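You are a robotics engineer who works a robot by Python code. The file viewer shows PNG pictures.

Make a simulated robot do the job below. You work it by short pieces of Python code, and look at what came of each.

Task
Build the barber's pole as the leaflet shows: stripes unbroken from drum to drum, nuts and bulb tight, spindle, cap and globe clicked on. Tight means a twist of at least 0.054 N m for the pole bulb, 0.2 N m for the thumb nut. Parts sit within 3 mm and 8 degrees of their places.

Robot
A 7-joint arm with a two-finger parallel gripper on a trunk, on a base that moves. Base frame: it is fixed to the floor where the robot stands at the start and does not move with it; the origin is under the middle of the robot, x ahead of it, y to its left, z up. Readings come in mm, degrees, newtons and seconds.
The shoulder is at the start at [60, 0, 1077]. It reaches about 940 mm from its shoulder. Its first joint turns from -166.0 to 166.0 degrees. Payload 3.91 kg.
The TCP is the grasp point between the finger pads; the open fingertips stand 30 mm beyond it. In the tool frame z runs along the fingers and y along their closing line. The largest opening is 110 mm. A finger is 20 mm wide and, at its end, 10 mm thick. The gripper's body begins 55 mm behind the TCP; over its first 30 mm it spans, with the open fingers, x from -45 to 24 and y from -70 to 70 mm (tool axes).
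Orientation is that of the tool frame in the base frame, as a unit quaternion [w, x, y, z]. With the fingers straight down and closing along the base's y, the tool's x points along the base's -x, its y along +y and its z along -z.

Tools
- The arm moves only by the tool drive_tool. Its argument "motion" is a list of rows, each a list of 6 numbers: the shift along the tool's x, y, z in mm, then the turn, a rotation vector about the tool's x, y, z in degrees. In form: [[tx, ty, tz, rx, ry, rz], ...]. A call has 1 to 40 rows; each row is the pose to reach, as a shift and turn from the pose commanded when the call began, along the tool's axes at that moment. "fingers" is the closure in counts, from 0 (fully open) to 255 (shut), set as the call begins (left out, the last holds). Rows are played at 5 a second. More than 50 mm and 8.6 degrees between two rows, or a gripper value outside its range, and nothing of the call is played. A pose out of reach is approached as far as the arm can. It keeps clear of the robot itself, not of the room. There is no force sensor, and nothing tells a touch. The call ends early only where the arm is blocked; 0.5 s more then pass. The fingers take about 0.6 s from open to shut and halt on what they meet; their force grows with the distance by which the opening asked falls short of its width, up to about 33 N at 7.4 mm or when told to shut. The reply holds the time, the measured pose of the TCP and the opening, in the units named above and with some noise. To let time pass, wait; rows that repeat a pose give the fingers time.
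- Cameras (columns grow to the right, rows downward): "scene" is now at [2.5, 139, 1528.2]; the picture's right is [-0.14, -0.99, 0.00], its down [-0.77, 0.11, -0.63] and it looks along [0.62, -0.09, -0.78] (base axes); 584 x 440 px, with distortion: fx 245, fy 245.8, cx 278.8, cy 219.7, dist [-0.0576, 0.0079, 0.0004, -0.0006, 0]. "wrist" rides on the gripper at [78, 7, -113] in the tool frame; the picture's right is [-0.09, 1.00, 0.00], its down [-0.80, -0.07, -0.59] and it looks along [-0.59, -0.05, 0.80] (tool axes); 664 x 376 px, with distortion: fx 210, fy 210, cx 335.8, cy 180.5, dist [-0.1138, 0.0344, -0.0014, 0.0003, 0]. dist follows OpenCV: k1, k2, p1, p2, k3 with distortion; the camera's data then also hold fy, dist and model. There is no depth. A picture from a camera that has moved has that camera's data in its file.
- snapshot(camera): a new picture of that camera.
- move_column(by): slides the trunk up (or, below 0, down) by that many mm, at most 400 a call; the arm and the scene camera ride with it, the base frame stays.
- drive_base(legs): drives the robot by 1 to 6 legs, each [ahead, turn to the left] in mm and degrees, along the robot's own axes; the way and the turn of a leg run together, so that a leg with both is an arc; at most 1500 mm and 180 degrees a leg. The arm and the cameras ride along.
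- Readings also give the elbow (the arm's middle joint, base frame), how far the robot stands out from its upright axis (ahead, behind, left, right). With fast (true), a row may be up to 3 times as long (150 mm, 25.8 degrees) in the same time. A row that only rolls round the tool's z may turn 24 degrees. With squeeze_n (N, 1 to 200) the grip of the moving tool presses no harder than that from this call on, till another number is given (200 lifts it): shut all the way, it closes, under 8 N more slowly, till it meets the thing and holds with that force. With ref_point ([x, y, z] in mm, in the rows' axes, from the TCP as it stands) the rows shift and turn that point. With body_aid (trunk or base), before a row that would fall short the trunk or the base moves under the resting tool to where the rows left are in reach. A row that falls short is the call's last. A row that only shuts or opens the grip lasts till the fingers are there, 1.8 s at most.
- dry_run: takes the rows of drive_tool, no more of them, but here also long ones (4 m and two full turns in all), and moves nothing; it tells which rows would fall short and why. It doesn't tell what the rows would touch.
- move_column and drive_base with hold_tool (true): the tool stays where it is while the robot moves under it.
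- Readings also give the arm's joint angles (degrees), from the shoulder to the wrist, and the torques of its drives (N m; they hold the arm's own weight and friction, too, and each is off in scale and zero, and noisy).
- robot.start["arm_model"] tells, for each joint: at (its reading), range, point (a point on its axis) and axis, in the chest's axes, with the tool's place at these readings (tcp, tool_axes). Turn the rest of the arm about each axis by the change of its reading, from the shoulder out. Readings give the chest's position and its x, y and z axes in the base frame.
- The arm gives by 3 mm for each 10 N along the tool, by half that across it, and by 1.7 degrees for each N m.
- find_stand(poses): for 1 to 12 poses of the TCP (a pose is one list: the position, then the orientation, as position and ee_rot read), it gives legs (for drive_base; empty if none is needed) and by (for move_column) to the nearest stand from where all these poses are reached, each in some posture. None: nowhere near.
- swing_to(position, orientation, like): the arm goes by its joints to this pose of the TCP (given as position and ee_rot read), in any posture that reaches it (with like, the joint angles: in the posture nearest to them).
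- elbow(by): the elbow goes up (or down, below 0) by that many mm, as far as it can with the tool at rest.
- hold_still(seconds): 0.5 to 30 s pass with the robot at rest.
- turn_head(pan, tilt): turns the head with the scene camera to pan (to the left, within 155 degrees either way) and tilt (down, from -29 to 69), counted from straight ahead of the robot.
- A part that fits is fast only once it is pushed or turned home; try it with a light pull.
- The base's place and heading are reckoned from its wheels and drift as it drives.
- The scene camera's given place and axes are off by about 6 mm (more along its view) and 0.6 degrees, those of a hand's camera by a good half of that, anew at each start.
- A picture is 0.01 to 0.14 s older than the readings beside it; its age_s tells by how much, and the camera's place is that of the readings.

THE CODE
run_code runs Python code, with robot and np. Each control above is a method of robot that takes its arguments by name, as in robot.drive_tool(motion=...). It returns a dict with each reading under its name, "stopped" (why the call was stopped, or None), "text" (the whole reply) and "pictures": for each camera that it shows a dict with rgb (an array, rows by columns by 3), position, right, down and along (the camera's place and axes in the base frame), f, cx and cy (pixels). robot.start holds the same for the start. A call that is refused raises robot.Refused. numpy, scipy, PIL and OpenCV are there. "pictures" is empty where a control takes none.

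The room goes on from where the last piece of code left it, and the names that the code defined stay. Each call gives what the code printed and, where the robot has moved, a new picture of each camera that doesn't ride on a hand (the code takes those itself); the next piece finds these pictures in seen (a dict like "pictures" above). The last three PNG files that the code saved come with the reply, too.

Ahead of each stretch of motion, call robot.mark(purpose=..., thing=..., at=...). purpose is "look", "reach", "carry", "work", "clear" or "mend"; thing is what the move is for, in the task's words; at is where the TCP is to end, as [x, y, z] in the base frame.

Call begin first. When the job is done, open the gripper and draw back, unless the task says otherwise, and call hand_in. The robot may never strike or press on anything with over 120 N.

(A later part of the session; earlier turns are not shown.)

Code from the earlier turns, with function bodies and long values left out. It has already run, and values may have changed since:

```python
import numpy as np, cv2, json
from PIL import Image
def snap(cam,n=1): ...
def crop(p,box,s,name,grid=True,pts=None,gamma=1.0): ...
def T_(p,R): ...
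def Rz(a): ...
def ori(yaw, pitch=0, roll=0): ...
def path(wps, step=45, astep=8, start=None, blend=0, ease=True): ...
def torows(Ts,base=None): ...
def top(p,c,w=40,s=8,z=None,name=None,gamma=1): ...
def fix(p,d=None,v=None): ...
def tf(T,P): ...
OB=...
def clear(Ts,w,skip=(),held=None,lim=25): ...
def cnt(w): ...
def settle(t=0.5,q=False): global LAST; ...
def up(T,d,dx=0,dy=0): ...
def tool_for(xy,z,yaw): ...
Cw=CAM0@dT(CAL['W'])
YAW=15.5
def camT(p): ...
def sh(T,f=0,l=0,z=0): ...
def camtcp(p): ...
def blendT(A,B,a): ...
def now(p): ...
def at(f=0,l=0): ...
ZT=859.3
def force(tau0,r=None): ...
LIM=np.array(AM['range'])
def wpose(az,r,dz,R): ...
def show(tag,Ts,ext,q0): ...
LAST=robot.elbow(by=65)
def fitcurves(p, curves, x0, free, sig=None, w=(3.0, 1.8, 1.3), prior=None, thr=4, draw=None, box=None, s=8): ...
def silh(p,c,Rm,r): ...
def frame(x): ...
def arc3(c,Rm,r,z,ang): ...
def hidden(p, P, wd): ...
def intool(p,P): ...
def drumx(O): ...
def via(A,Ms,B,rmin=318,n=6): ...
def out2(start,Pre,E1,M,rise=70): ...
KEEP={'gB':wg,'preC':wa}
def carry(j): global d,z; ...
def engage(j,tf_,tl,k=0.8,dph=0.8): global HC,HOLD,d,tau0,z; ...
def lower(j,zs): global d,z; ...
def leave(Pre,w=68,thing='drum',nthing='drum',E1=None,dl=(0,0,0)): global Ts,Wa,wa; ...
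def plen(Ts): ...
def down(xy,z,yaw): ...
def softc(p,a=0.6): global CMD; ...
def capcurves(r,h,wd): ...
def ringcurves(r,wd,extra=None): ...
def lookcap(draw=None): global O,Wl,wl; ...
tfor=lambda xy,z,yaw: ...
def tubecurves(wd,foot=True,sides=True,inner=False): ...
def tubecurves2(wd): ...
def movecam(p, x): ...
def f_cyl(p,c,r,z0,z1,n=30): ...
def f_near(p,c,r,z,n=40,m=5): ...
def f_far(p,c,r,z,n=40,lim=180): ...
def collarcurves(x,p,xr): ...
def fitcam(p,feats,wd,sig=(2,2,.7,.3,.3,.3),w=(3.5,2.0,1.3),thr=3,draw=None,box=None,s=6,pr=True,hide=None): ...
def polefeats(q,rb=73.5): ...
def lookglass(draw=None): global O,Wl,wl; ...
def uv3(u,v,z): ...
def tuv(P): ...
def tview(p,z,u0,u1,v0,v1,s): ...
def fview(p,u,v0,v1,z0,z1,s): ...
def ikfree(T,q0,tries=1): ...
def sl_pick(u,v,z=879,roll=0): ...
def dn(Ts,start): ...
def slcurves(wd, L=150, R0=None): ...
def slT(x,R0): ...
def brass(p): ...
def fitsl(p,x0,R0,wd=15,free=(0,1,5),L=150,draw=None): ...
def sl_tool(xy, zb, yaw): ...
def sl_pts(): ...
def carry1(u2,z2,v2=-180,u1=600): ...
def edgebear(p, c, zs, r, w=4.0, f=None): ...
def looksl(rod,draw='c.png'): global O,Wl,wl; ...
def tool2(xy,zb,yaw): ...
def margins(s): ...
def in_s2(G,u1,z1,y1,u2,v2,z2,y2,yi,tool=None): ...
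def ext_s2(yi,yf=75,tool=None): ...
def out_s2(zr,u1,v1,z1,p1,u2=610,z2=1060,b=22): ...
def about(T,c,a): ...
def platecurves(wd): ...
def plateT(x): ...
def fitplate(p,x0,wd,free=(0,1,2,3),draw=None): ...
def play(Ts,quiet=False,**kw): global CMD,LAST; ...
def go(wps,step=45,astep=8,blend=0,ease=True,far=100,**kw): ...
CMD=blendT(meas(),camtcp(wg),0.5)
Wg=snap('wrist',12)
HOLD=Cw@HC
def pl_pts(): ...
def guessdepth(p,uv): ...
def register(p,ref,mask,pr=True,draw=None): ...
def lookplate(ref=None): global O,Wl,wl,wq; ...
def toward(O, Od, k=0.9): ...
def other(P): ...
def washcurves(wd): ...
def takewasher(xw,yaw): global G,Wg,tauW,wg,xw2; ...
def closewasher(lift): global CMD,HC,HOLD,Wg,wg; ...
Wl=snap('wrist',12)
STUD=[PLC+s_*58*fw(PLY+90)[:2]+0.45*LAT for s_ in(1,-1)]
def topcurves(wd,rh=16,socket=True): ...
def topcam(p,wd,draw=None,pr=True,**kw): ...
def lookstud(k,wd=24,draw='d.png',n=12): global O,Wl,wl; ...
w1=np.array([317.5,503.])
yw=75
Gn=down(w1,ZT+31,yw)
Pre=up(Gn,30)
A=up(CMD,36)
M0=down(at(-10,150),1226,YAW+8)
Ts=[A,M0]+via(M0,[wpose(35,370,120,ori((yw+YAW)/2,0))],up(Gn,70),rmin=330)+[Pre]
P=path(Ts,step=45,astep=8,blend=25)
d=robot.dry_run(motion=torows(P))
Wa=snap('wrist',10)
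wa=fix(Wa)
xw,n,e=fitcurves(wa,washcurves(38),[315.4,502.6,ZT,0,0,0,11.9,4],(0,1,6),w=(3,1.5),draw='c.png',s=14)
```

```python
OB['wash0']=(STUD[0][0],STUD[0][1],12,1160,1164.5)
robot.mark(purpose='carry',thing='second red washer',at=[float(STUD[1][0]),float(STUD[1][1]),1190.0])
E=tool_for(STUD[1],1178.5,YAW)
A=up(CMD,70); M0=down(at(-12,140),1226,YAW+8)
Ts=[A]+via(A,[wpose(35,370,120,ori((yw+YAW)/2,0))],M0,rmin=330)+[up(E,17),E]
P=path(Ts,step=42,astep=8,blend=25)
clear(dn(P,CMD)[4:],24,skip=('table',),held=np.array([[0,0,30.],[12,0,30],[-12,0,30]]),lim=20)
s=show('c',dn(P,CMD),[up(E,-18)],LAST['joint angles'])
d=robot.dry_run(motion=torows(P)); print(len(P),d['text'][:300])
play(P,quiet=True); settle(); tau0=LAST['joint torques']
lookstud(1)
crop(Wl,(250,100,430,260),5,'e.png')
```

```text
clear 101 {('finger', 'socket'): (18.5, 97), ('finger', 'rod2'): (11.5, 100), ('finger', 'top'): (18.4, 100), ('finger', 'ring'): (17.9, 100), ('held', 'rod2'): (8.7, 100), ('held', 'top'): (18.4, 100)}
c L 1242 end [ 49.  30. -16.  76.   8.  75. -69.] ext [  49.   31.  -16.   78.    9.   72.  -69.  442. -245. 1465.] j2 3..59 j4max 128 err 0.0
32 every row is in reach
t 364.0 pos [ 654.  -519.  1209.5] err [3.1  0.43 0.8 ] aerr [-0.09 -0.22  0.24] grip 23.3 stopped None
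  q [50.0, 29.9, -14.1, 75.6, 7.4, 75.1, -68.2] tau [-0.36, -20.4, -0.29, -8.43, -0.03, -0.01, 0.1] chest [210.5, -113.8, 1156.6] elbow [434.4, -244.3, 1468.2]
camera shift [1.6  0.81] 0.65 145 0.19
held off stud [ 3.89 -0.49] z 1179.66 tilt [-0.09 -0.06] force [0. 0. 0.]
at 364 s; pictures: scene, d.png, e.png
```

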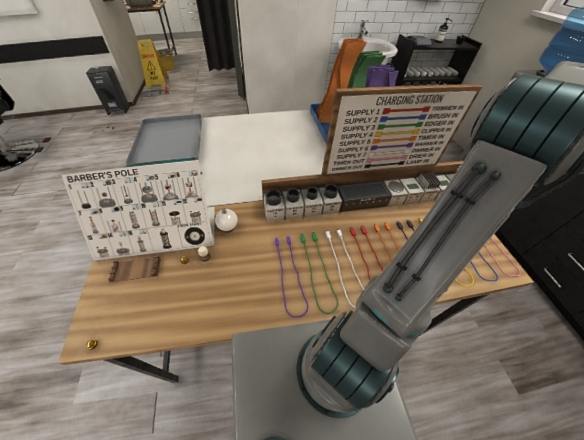

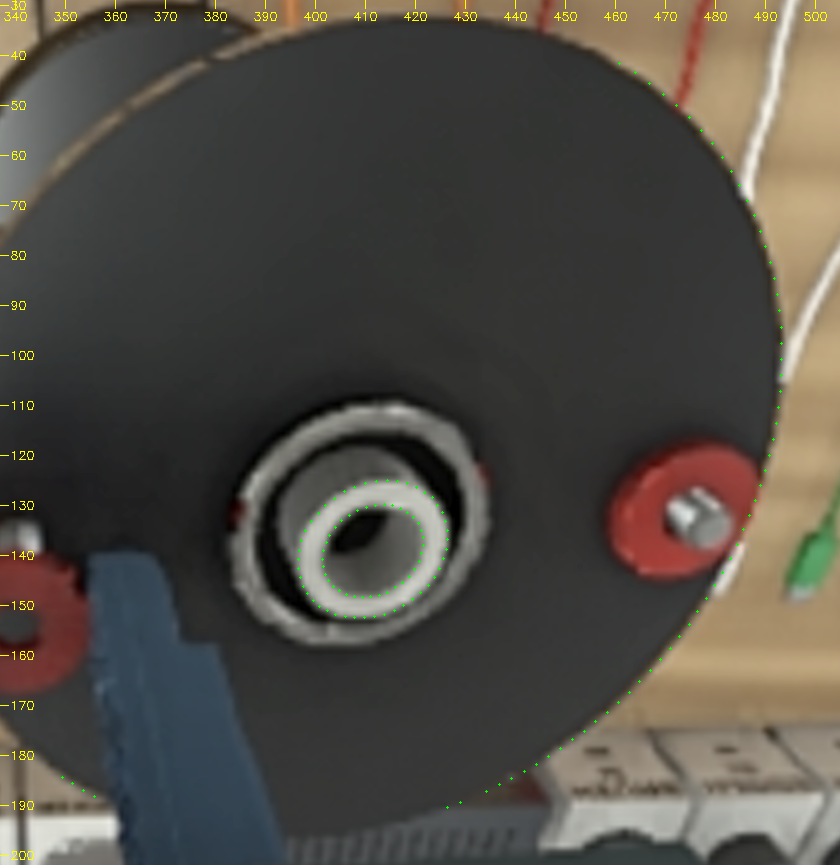

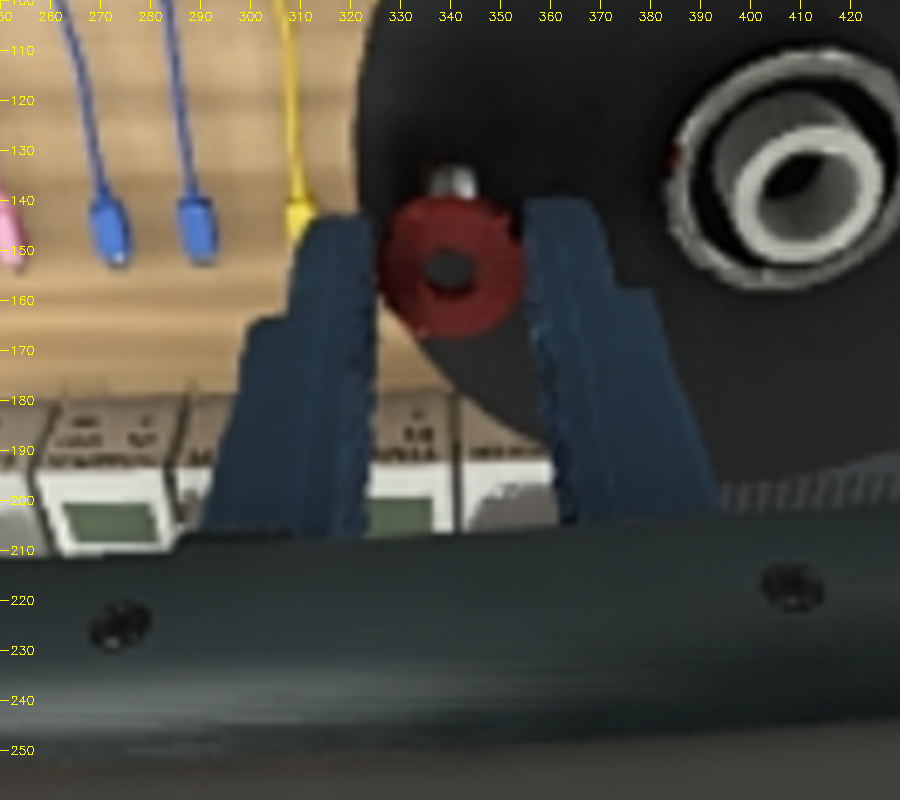

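```python
KEEP['washer1done']=Wl
T2=sh(CMD,-3.3,0.4,-6.3)
play([blendT(CMD,T2,0.6),T2],quiet=True); settle(); lookstud(1)
crop(Wl,(250,100,430,260),5,'e.png')
```

```text
t 365.3 pos [ 651.5 -520.1 1203.1] err [ 3.88 -0.17  0.7 ] aerr [-0.09 -0.22  0.24] grip 23.3 stopped None
  q [50.2, 29.8, -14.1, 76.9, 7.4, 74.1, -68.6] tau [-0.39, -19.87, -0.31, -8.47, -0.03, -0.07, 0.13] chest [210.5, -113.8, 1156.6] elbow [436.1, -245.2, 1469.3]
camera shift [1.03 1.68] 0.74 138 0.19
held off stud [0.23 0.11] z 1174.31 tilt [-0.12  0.11] force [ 0.24 -0.5  -0.73]
at 365 s; pictures: scene, d.png, e.png
```

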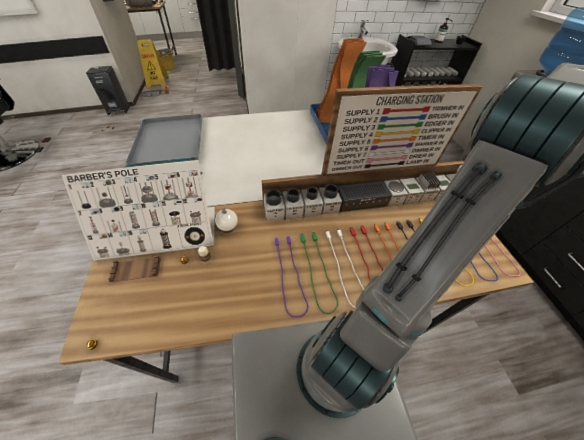

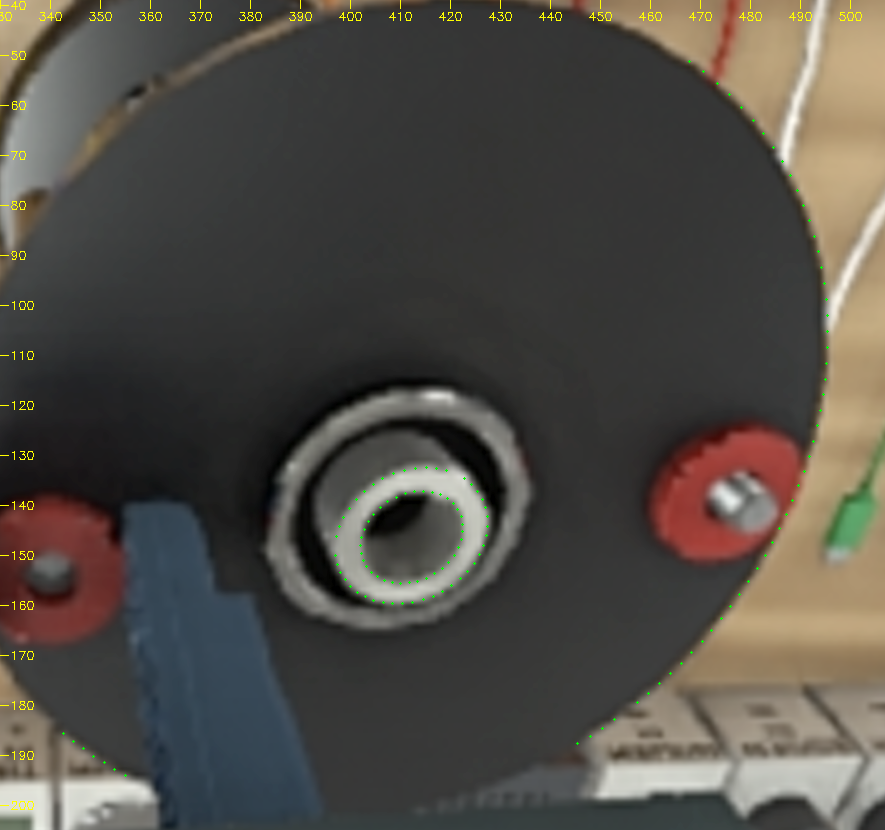

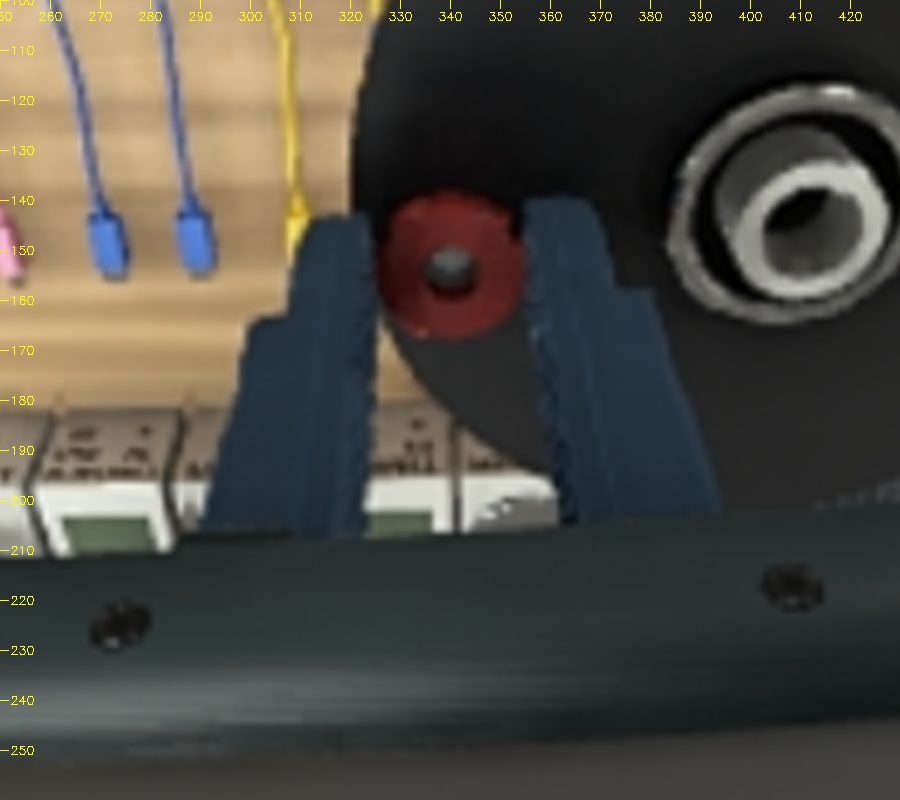

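```python
B=sh(CMD,-0.1,0,0)
r=play([up(B,-3.5),up(B,-7.5)],quiet=True); F=force(tau0); print(F)
if F[2]>-4:
    play([up(B,-11.5),up(B,-14.8)],quiet=True)
settle(); lookstud(1)
crop(Wl,(250,100,430,260),5,'e.png')
```

```text
[ 3.59 -2.92 -1.65]
t 367.1 pos [ 651.1 -518.6 1190.4] err [3.58 1.36 2.8 ] aerr [-0.01  0.03  0.13] grip 23.3 stopped None
  q [50.1, 30.4, -14.0, 78.0, 7.5, 72.5, -68.6] tau [-1.19, -17.63, 0.58, -7.55, 0.27, -0.4, 0.12] chest [210.3, -113.6, 1156.2] elbow [441.6, -247.3, 1463.1]
camera shift [1.17 0.21] 1.8 133 0.19
held off stud [0.09 0.13] z 1161.03 tilt [ 0.11 -0.09] force [ 2.26 -1.31 -4.7 ]
at 367 s; pictures: scene, d.png, e.png
```

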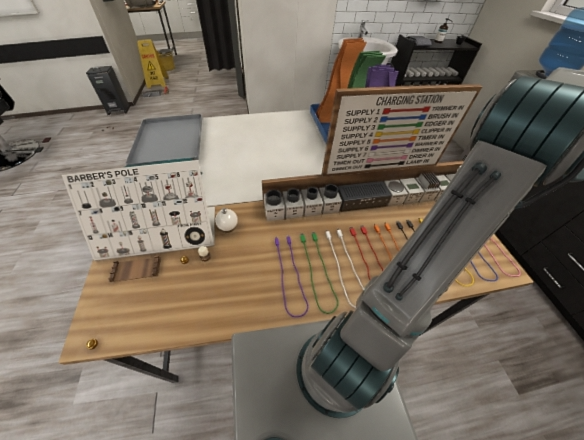

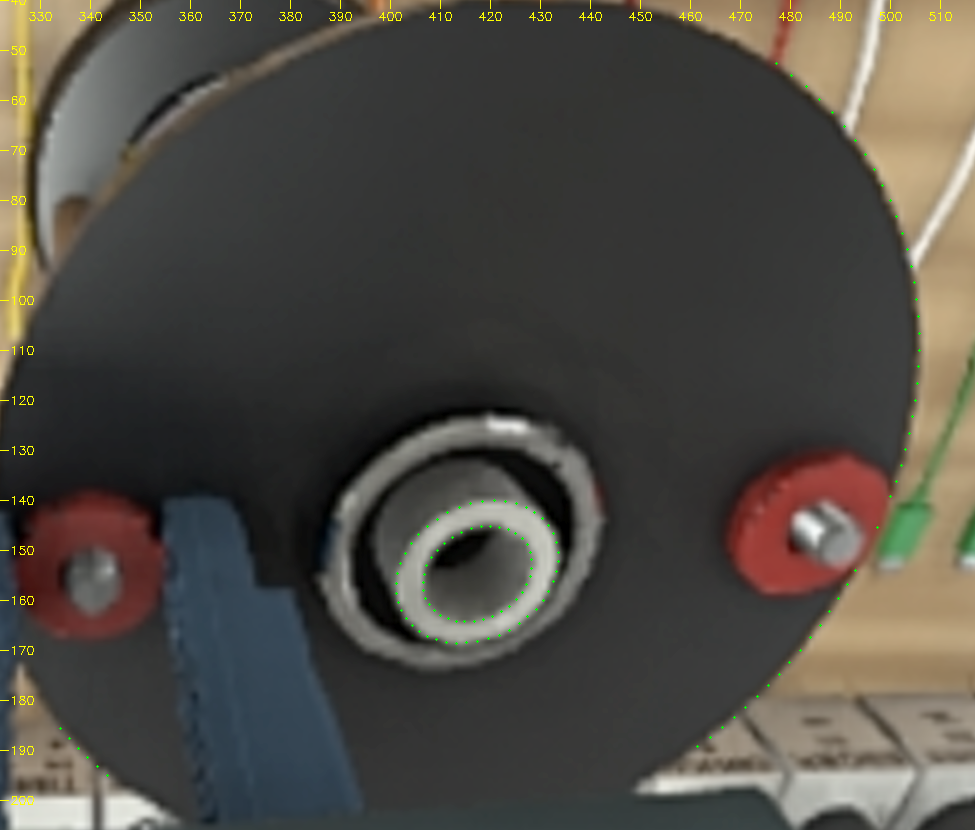

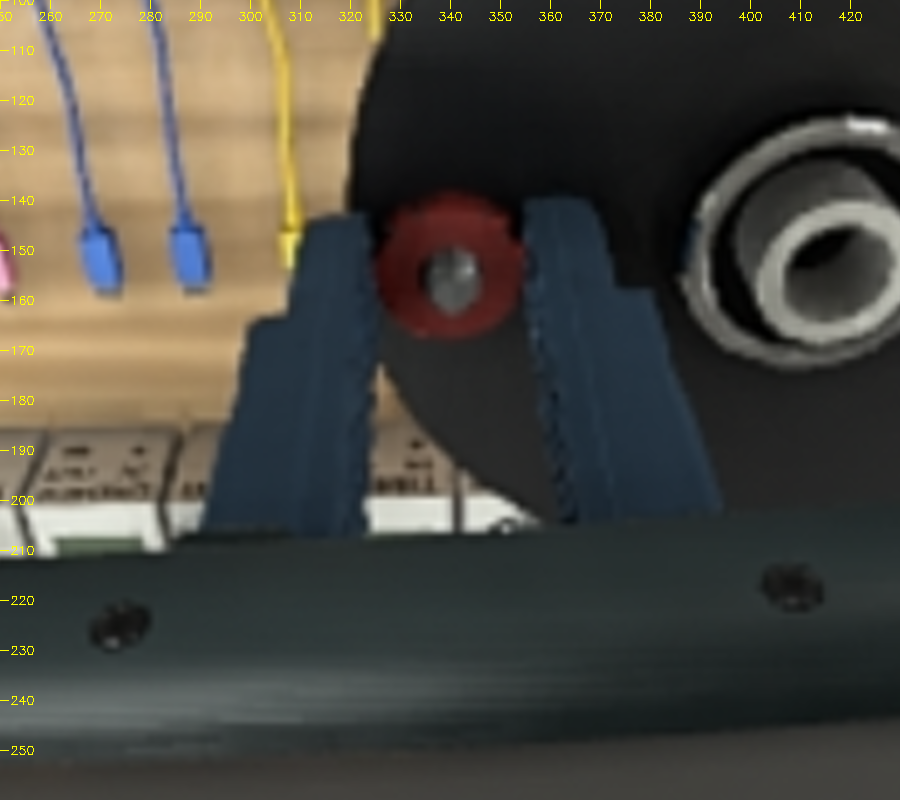

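```python
OB['wash1']=(STUD[1][0],STUD[1][1],12,1160,1164.5)
crop(KEEP['prew1'],(335,140,385,195),14,'c.png')
top(fix(KEEP['prew1']),[303,548,ZT+11],w=30,s=12,name='t.png')
n1=np.array([302.,548.]); q0=LAST['joint angles']
for yn in (90,105,118):
    Gn=down(n1,ZT+32.5,yn); Pre=up(Gn,36)
    A=up(CMD,36); M0=down(at(-12,140),1226,YAW+20)
    Ts=[A,M0]+via(M0,[wpose(35,370,120,ori((yn+YAW+20)/2,0))],up(Gn,76),rmin=330)+[Pre]
    s=show(yn,dn(Ts,CMD),[Gn],q0); clear(dn(Ts,CMD)[4:]+[Gn],42,skip=('table','nut1'),lim=20)
    for k in (0,1):
        E=down(STUD[k],1208,118); A2=up(Gn,70); M1=down(at(-12,140),1230,118)
        T2=[A2]+via(A2,[wpose(35,370,120,ori((yn+118)/2,0))],M1,rmin=330)+[up(E,20),E]
        show(('  to',k),dn(T2,Gn),[up(E,-10)],s[-1,:7])
print(LIM)
```

```text
90 L 1296 end [-62.  63.  25.  67. -27.  56.  13.] ext [ -63.   66.   25.   67.  -28.   53.   13.  351.  252. 1280.] j2 3..66 j4max 128 err 0.0
clear 107 {('finger', 'socket'): (18.9, 0)}
('  to', 0) L 1196 end [  61.   14.   10.   99.   -3.   67. -157.] ext [  61.   15.   10.  100.   -3.   65. -157.  361. -198. 1515.] j2 3..65 j4max 128 err 0.0
('  to', 1) L 1312 end [  64.   30.    8.   76.   -4.   75. -163.] ext [  64.   30.    8.   77.   -4.   73. -163.  407. -274. 1468.] j2 3..65 j4max 128 err 0.0
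105 L 1296 end [-61.  63.  27.  67. -29.  56.  -1.] ext [ -62.   66.   26.   67.  -30.   54.   -1.  356.  251. 1278.] j2 3..66 j4max 128 err 0.0
clear 107 {('finger', 'socket'): (18.9, 0)}
('  to', 0) L 1196 end [  61.   14.   10.   99.   -3.   67. -157.] ext [  61.   15.   10.  100.   -3.   65. -157.  361. -198. 1515.] j2 3..65 j4max 128 err 0.0
('  to', 1) L 1312 end [  64.   30.    8.   76.   -4.   75. -163.] ext [  64.   30.    8.   77.   -4.   73. -163.  407. -274. 1468.] j2 3..65 j4max 128 err 0.0
118 L 1296 end [-61.  63.  29.  67. -31.  57. -14.] ext [ -61.   67.   28.   67.  -32.   54.  -13.  359.  251. 1277.] j2 3..67 j4max 128 err 0.0
clear 107 {('finger', 'socket'): (18.9, 0)}
('  to', 0) L 1196 end [  61.   14.   10.   99.   -3.   67. -157.] ext [  61.   15.   10.  100.   -3.   65. -157.  361. -198. 1515.] j2 3..66 j4max 128 err 0.0
('  to', 1) L 1312 end [  64.   30.    8.   76.   -4.   75. -163.] ext [  64.   30.    8.   77.   -4.   73. -163.  408. -274. 1468.] j2 3..66 j4max 128 err 0.0
[[-164.  164.]
 [ -84.  118.]
 [-147.  147.]
 [   2.  147.]
 [-164.  164.]
 [-115.  115.]
 [-172.  172.]]
at 367 s; pictures: c.png, t.png
```

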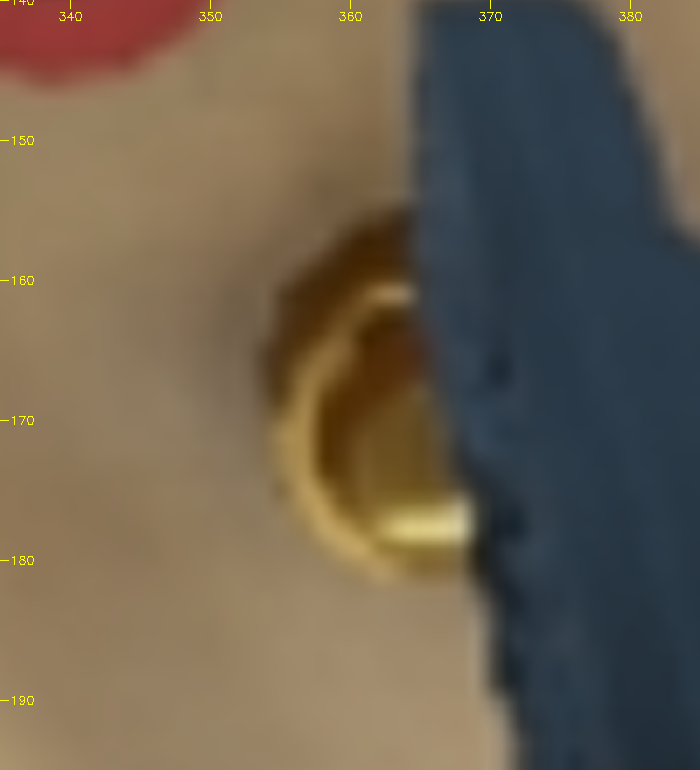

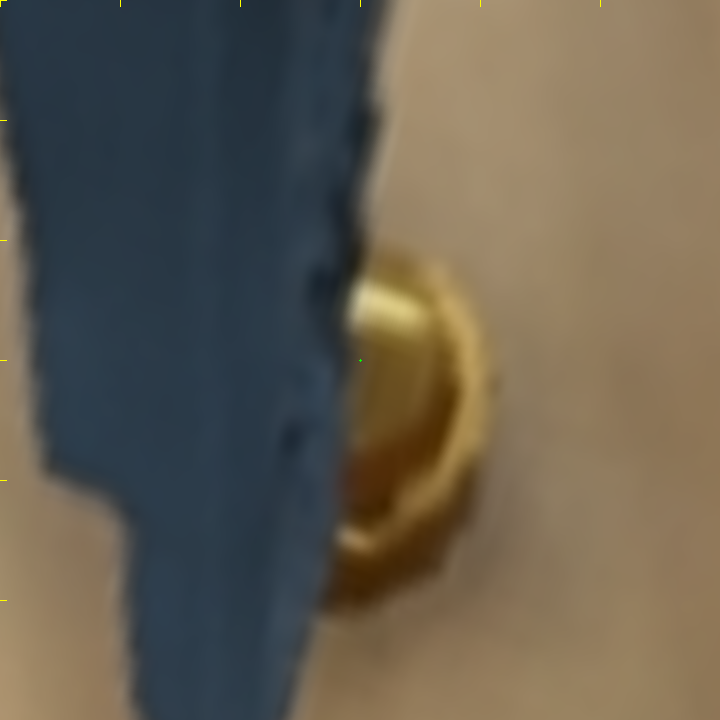

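```python
robot.mark(purpose='clear',thing='second red washer',at=[float(v) for v in up(CMD,36)[:3,3]])
play([up(CMD,1.5)]*2,fingers=cnt(36),quiet=True)
n1=np.array([300.7,545.8]); yn=100; Gn=down(n1,ZT+32.5,yn); Pre=up(Gn,32)
robot.mark(purpose='reach',thing='first thumb nut',at=[float(v) for v in Gn[:3,3]])
A=up(CMD,38); M0=down(at(-12,140),1228,YAW+20)
Ts=[A,M0]+via(M0,[wpose(35,370,120,ori((yn+YAW+20)/2,0))],up(Gn,76),rmin=330)+[Pre]
P=path(Ts,step=45,astep=8,blend=22)
clear(dn(P,CMD)[2:],42,skip=('table','nut1'),lim=20)
d=robot.dry_run(motion=torows(P)); print(len(P),d['text'][:300])
play(P,fingers=cnt(42),quiet=True); settle()
Wa=snap('wrist',10); wa=fix(Wa); print('cam err',camtcp(wa)[:3,3]-Pre[:3,3])
crop(Wa,(310,105,370,165),14,'c.png')
top(wa,[*n1,ZT+11],w=30,s=12,name='t.png')
```

```text
clear 106 {('finger', 'rod2'): (17.1, 0), ('finger', 'ring'): (19.8, 0), ('finger', 'socket'): (11.8, 0)}
31 every row is in reach
t 375.0 pos [303.4 547.6 923.2] err [ 2.7  1.8 -0.6] aerr [-0.15 -0.18  0.23] grip 42.0 stopped None
  q [-62.0, 63.2, 25.8, 66.9, -28.1, 55.9, 2.4] tau [-0.4, -26.78, 4.4, -7.04, -0.02, -0.06, 0.11] chest [209.4, -113.0, 1157.1] elbow [353.0, 241.1, 1298.3]
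cam err [ 3.47  2.22 -0.55]
at 375 s; pictures: scene, c.png, t.png
```

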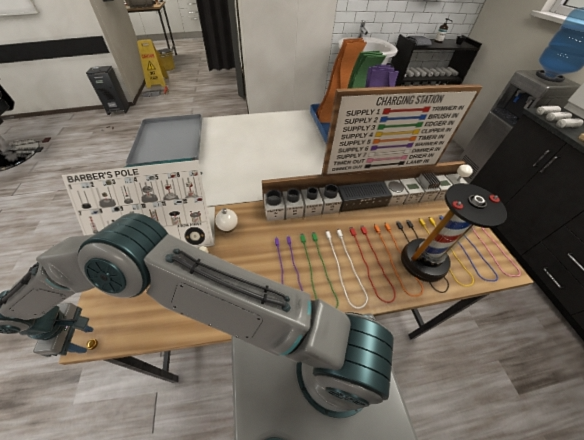

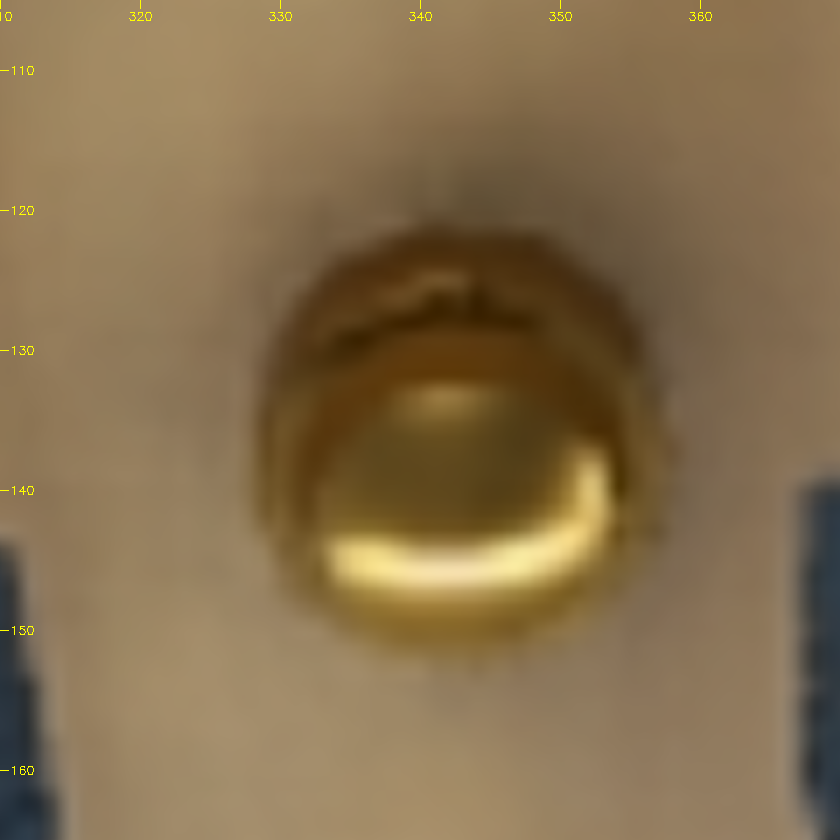

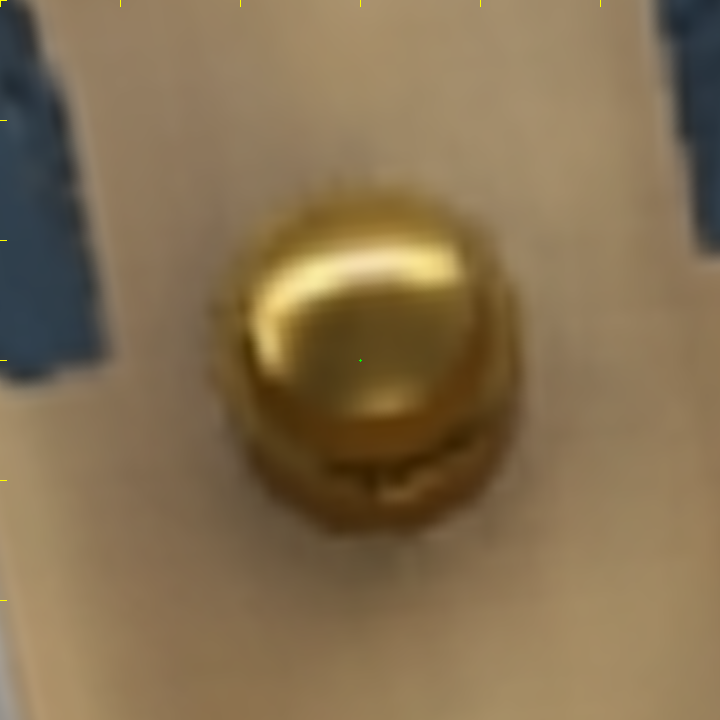

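```python
KEEP['pren1']=Wa
def nutcurves(wd,far=True):
  def curves(x,p,xr):
    c,Rm=frame(x); xm=x if xr is None else xr; a0,ha,dz=silh(p,*frame(xm),13); a1,h1,_=silh(p,c,Rm,13); out=[]
    an=np.linspace(-ha+5,ha-5,40)+a0; out.append((*arc3(c,Rm,x[6],0.3,an),np.ones(40,bool)))
    an=np.linspace(ha+3,357-ha,40)+a0; out.append((*arc3(c,Rm,x[6],x[7],an),np.ones(40,bool)&(far|(np.abs(an-a0-180)>45))))
    for sg in(-1,1):
        zz=np.linspace(2,9,5); P,_=arc3(c,Rm,x[6],zz,np.full(5,a1+sg*h1)); out.append((P,np.tile(Rm[:,2],(5,1)),np.ones(5,bool)))
    if xr is None: out=[(P,T,m&~hidden(p,P,wd)) for P,T,m in out]
    return out
  return curves
xn,n,e=fitcurves(brass(wa),nutcurves(42),[301.5,546,ZT,0,0,0,13,11],(0,1,6,7),w=(3,1.5),draw='c.png',s=14); print(xn,n,e,intool(wa,xn[:3]))
xn2,n,e=fitcurves(wa,nutcurves(42),xn,(0,1,6,7),w=(1.5,1.2),draw='d.png',s=14); print(xn2,n,e)
top(brass(wa),[*xn[:2],ZT+0.3],w=24,s=15,name='t.png')
```

```text
[301.08 548.37 859.3    0.     0.     0.    13.06   8.43] 87 0.1602887615596741 [-1.02  3.01 63.94]
[301.03 548.21 859.3    0.     0.     0.    13.22   8.71] 87 0.17927462490012827
at 375 s; pictures: c.png, d.png, t.png
```

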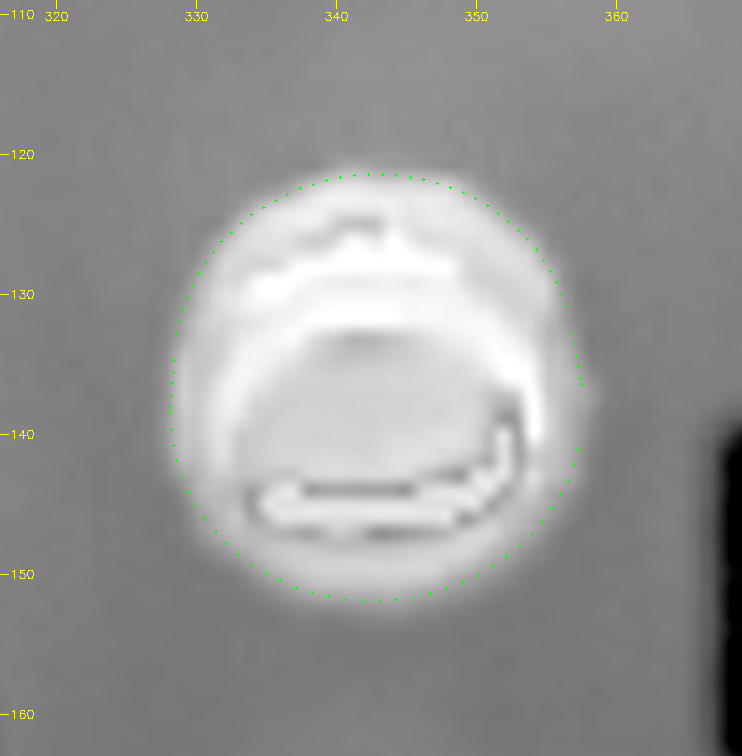

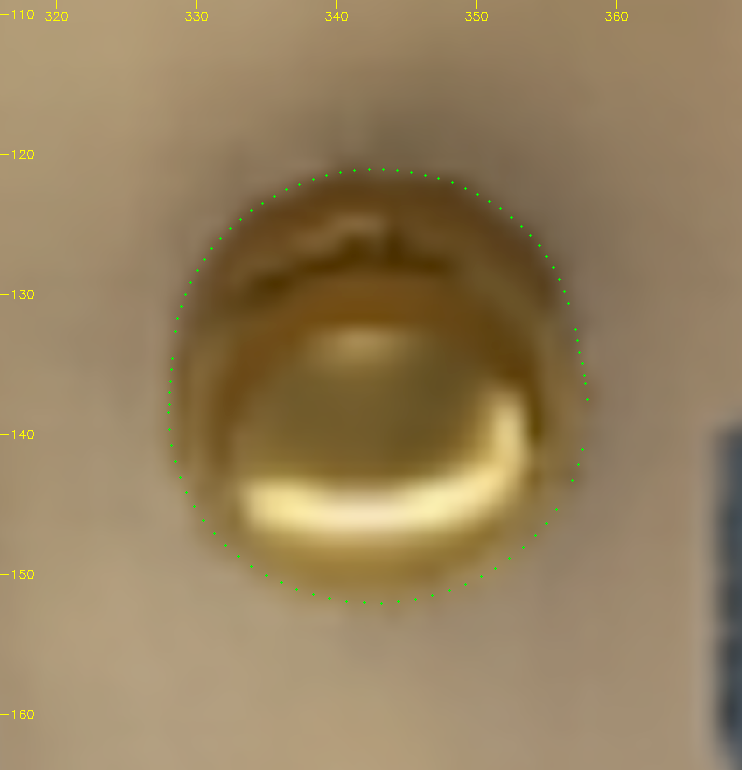

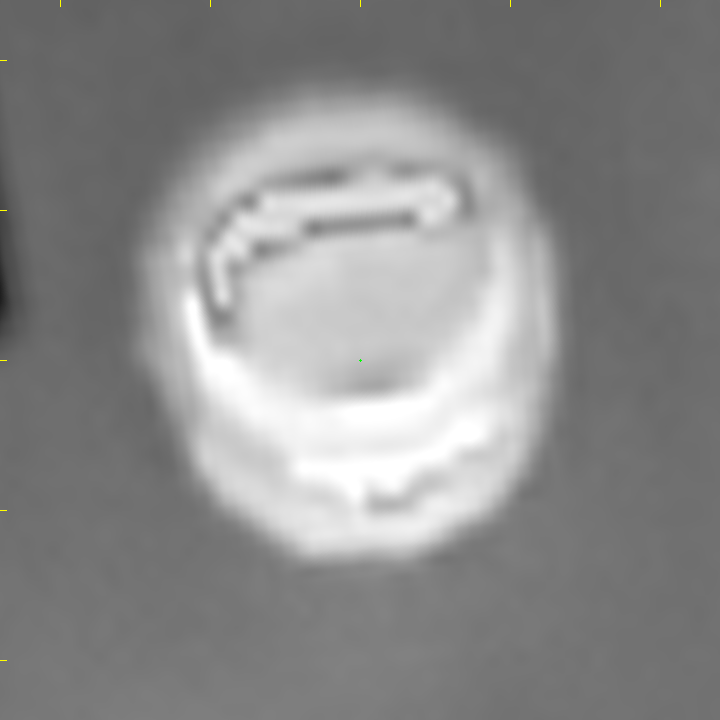

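```python
softc(wa,0.7); tauW=LAST['joint torques']; yn=119
G=down(xn[:2],ZT+31.6,yn)
go([up(G,8),G],step=12,astep=8,far=45,quiet=True); settle()
Wg=snap('wrist',10); wg=fix(Wg); print('cam err',camtcp(wg)[:3,3]-G[:3,3],'force',force(tauW))
xn2,n,e=fitcurves(brass(wg),nutcurves(42),xn,(0,1,6,7),w=(3,1.5),draw='d.png',s=14); print(xn2,n,e,'in tool',intool(wg,xn2[:3]))
crop(Wg,(310,125,370,185),14,'c.png')
```

```text
t 376.9 pos [299.6 548.6 892.6] err [-1.48  0.23  1.7 ] aerr [ 0.16  0.04 -0.18] grip 42.0 stopped None
  q [-61.1, 66.6, 28.3, 66.7, -32.7, 53.9, -13.4] tau [-0.36, -26.62, 4.88, -6.53, -0.02, -0.05, 0.11] chest [209.4, -113.0, 1157.1] elbow [360.9, 249.7, 1276.6]
cam err [-1.05 -0.37  0.97] force [-0.49 -0.38 -0.05]
[300.19 547.99 859.3    0.     0.     0.    13.5    6.3 ] 83 0.2383402054654682 in tool [ 0.27 -0.03 32.57]
at 377 s; pictures: scene, d.png, c.png
```

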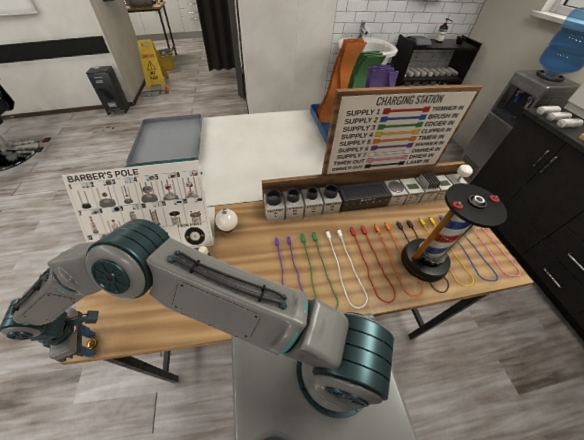

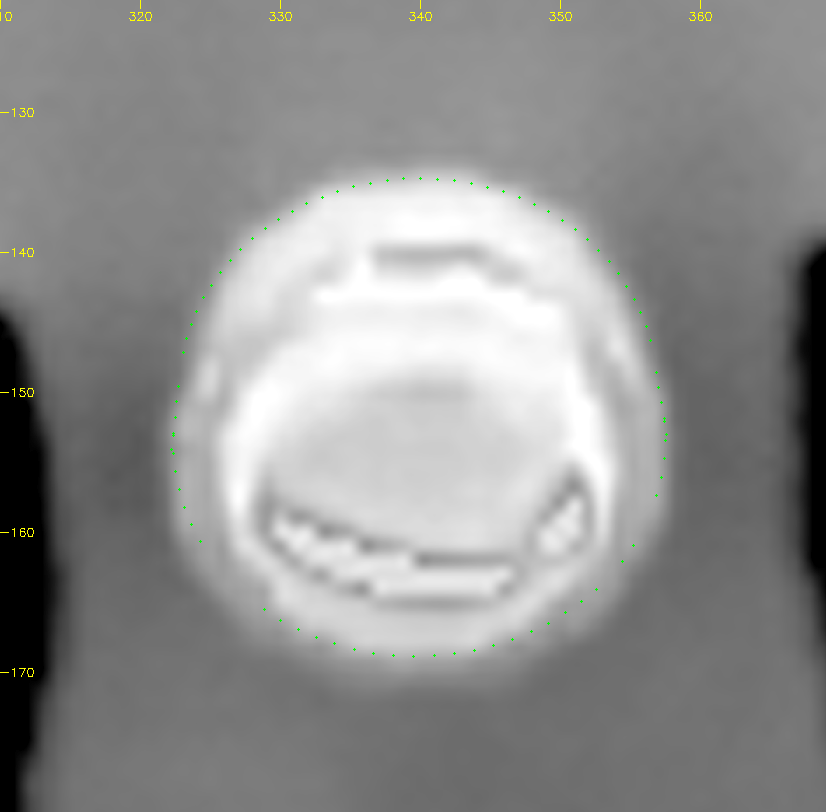

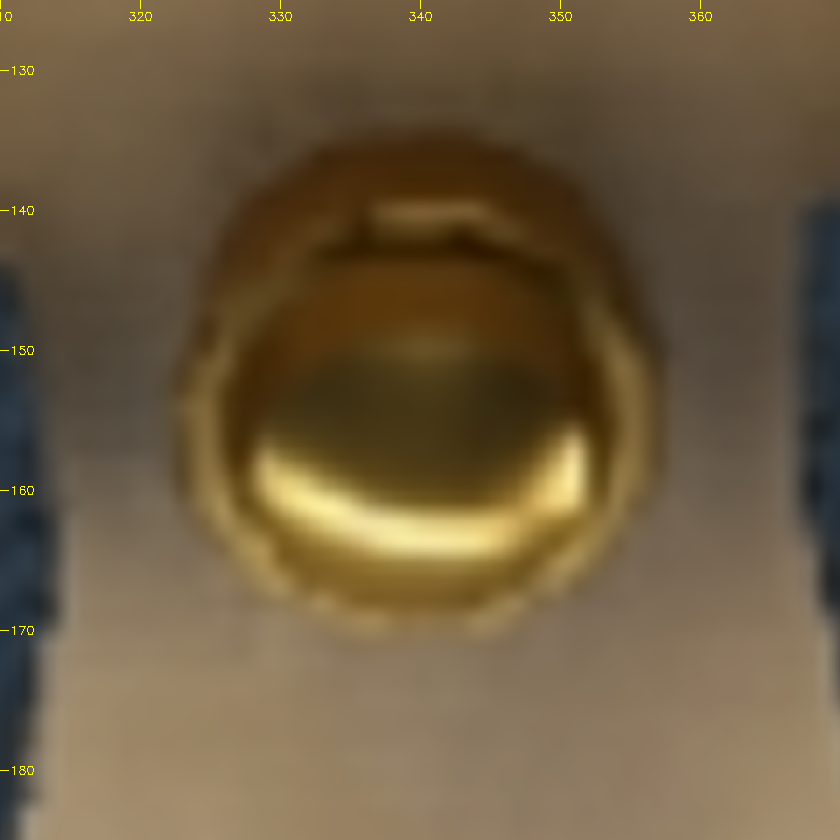

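```python
KEEP['gn1open']=Wg
T1=up(CMD,-0.8)
play([T1]*2,fingers=255,squeeze_n=24,quiet=True); settle()
Wg=snap('wrist',12); wg=fix(Wg); Tc=camtcp(wg); print(Tc[:3,3],'force',force(tauW))
def nutcurves2(wd):
  def curves(x,p,xr):
    c,Rm=frame(x); xm=x if xr is None else xr; a0,ha,dz=silh(p,*frame(xm),13); out=[]
    an=np.linspace(-ha+15,ha-15,44)+a0; out.append((*arc3(c,Rm,x[6],0.3,an),np.ones(44,bool)))
    if xr is None: out=[(P,T,m&~hidden(p,P,wd)) for P,T,m in out]
    return out
  return curves
for q in (wg,brass(wg)):
    xn3,n,e=fitcurves(q,nutcurves2(27),[*tf(Tc,[[0,0,31.8]])[0],0,0,0,13.2,10],(0,1),w=(2.5,1.5),draw='d.png',s=14); print(xn3,n,e,'in tool',intool(wg,xn3[:3]))
crop(Wg,(310,125,370,185),14,'c.png')
```

```text
t 378.7 pos [300.2 548.7 892.2] err [-0.88  0.33  2.1 ] aerr [ 0.16  0.04 -0.18] grip 26.0 stopped None
  q [-61.1, 66.7, 28.3, 66.5, -32.7, 54.0, -13.5] tau [-0.26, -26.07, 4.78, -6.83, -0.05, -0.17, 0.13] chest [209.4, -113.1, 1157.1] elbow [360.5, 251.7, 1276.8]
[300.58 548.06 891.46] force [-0.07  0.52 -1.17]
[300.85 547.72 859.66   0.     0.     0.    13.2   10.  ] 42 0.21316174029028803 in tool [ 0.57  0.02 31.8 ]
[300.79 547.86 859.66   0.     0.     0.    13.2   10.  ] 41 0.19715051017022803 in tool [ 0.42  0.   31.8 ]
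at 379 s; pictures: scene, d.png, c.png
```

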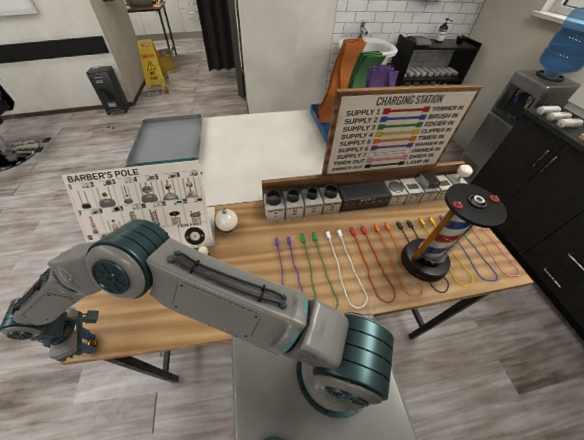

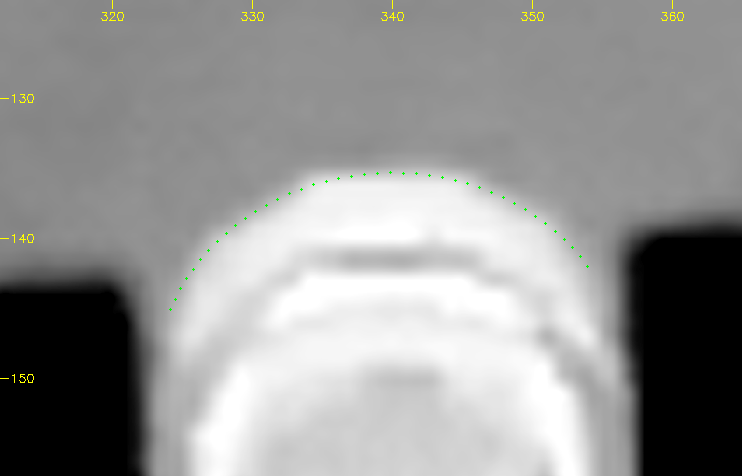

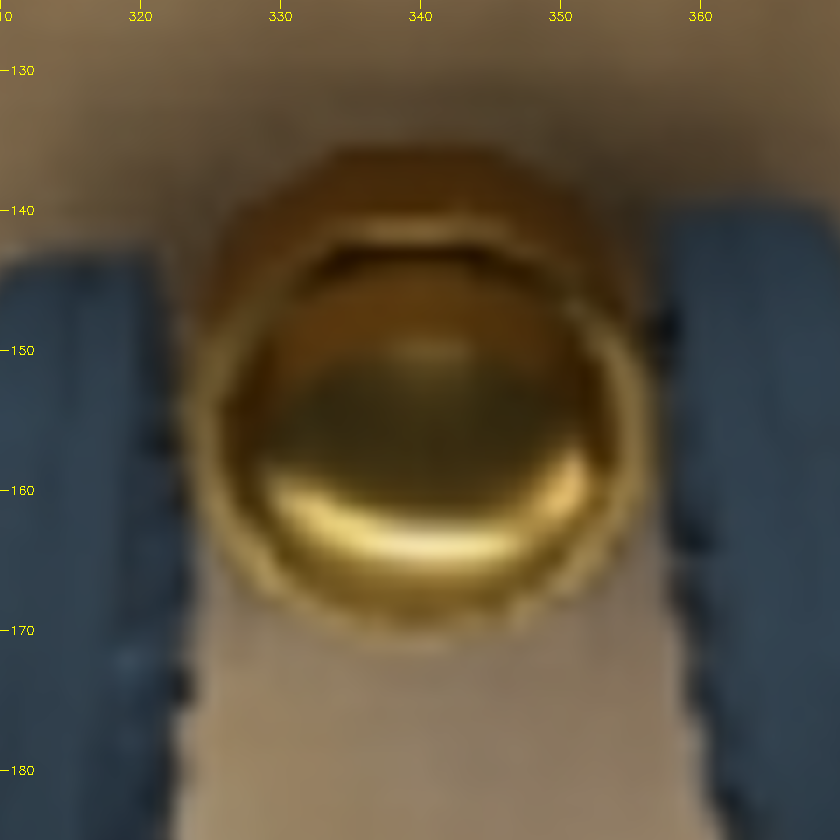

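```python
KEEP['gn1']=Wg
yaw=np.degrees(np.arctan2(-Tc[1,0],-Tc[0,0]))
HC=np.linalg.inv(camT(wg))@T_(tf(Tc,[[0.45,0,31.8]])[0],Rz(yaw)); HOLD=Cw@HC; CMD=blendT(CMD,now(wg),0.5); print(HOLD)
OB.pop('nut1',None)
YS=124
E=tool_for(STUD[0],1178.5,YS)
robot.mark(purpose='carry',thing='first thumb nut',at=[float(STUD[0][0]),float(STUD[0][1]),1200.0])
A=up(CMD,70); M0=down(at(-12,150),1228,YS)
Ts=[A]+via(A,[wpose(35,370,120,ori(YS-2,0))],M0,rmin=330)+[up(E,15),E]
P=path(Ts,step=42,astep=8,blend=25)
clear(dn(P,CMD)[4:],27,skip=('table',),held=np.array([[0,0,32.],[13,0,32],[-13,0,32]]),lim=20)
s=show('c',dn(P,CMD),[up(E,-12)],LAST['joint angles'])
d=robot.dry_run(motion=torows(P)); print(len(P),d['text'][:300])
r=play(P,quiet=True); print(r['text']); settle(); tau0=LAST['joint torques']
lookstud(0,27)
crop(Wl,(250,100,430,260),5,'e.png')
```

```text
[[-1.    0.   -0.    0.45]
 [ 0.    1.   -0.    0.  ]
 [ 0.   -0.   -1.   31.8 ]
 [ 0.    0.    0.    1.  ]]
clear 95 {('held', 'rod1'): (8.3, 94), ('finger', 'rod1'): (13.7, 94), ('finger', 'top'): (19.9, 94), ('finger', 'wash0'): (15.8, 94), ('held', 'top'): (17.9, 94), ('held', 'wash0'): (13.8, 94)}
c L 1170 end [  63.   15.   13.   99.   -3.   67. -162.] ext [  63.   15.   13.  100.   -3.   66. -162.  359. -201. 1514.] j2 2..66 j4max 128 err 0.0
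30 every row is in reach
t: 385.2
position: [619.7, -406.5, 1212.6]
ee_rot: [-0.001, 0.883, -0.47, 0.0]
grip_width: 26.1
joint angles: [65.9, 14.4, 16.0, 98.6, -4.2, 67.7, -161.1]
joint torques: [-0.77, -15.46, 1.45, -8.15, 0.0, -0.16, 0.15]
elbow: [352.8, -201.9, 1515.1]
joints allow a turn about the tool's z of: [360.0, -10.0]
trunk travel left (down, up): [-602.0, 8.0]
robot x, y, heading: [208.8, -114.1, 11.6]
stands out: [404.0, 254.0, 258.0, 470.0]
chest position: [210.2, -114.6, 1156.1]
chest axes: [[0.9796, 0.2009, 0.0], [-0.2009, 0.9796, 0.0001], [0.0, -0.0001, 1.0]]
head pan, tilt: [-8.0, 51.0]
t 385.7 pos [ 621.8 -405.2 1210.9] err [1.17 2.03 0.6 ] aerr [-0.14  0.04 -0.05] grip 26.1 stopped None
  q [65.8, 14.4, 16.0, 98.8, -4.2, 67.6, -161.1] tau [-0.3, -15.38, 1.53, -8.6, -0.05, -0.07, 0.11] chest [210.3, -114.6, 1156.1] elbow [352.3, -199.1, 1515.5]
camera shift [ 2.66 -1.57] 0.38 141 0.18
held off stud [3.42 0.22] z 1179.98 tilt [0.15 0.16] force [0. 0. 0.]
at 386 s; pictures: scene, d.png, e.png
```

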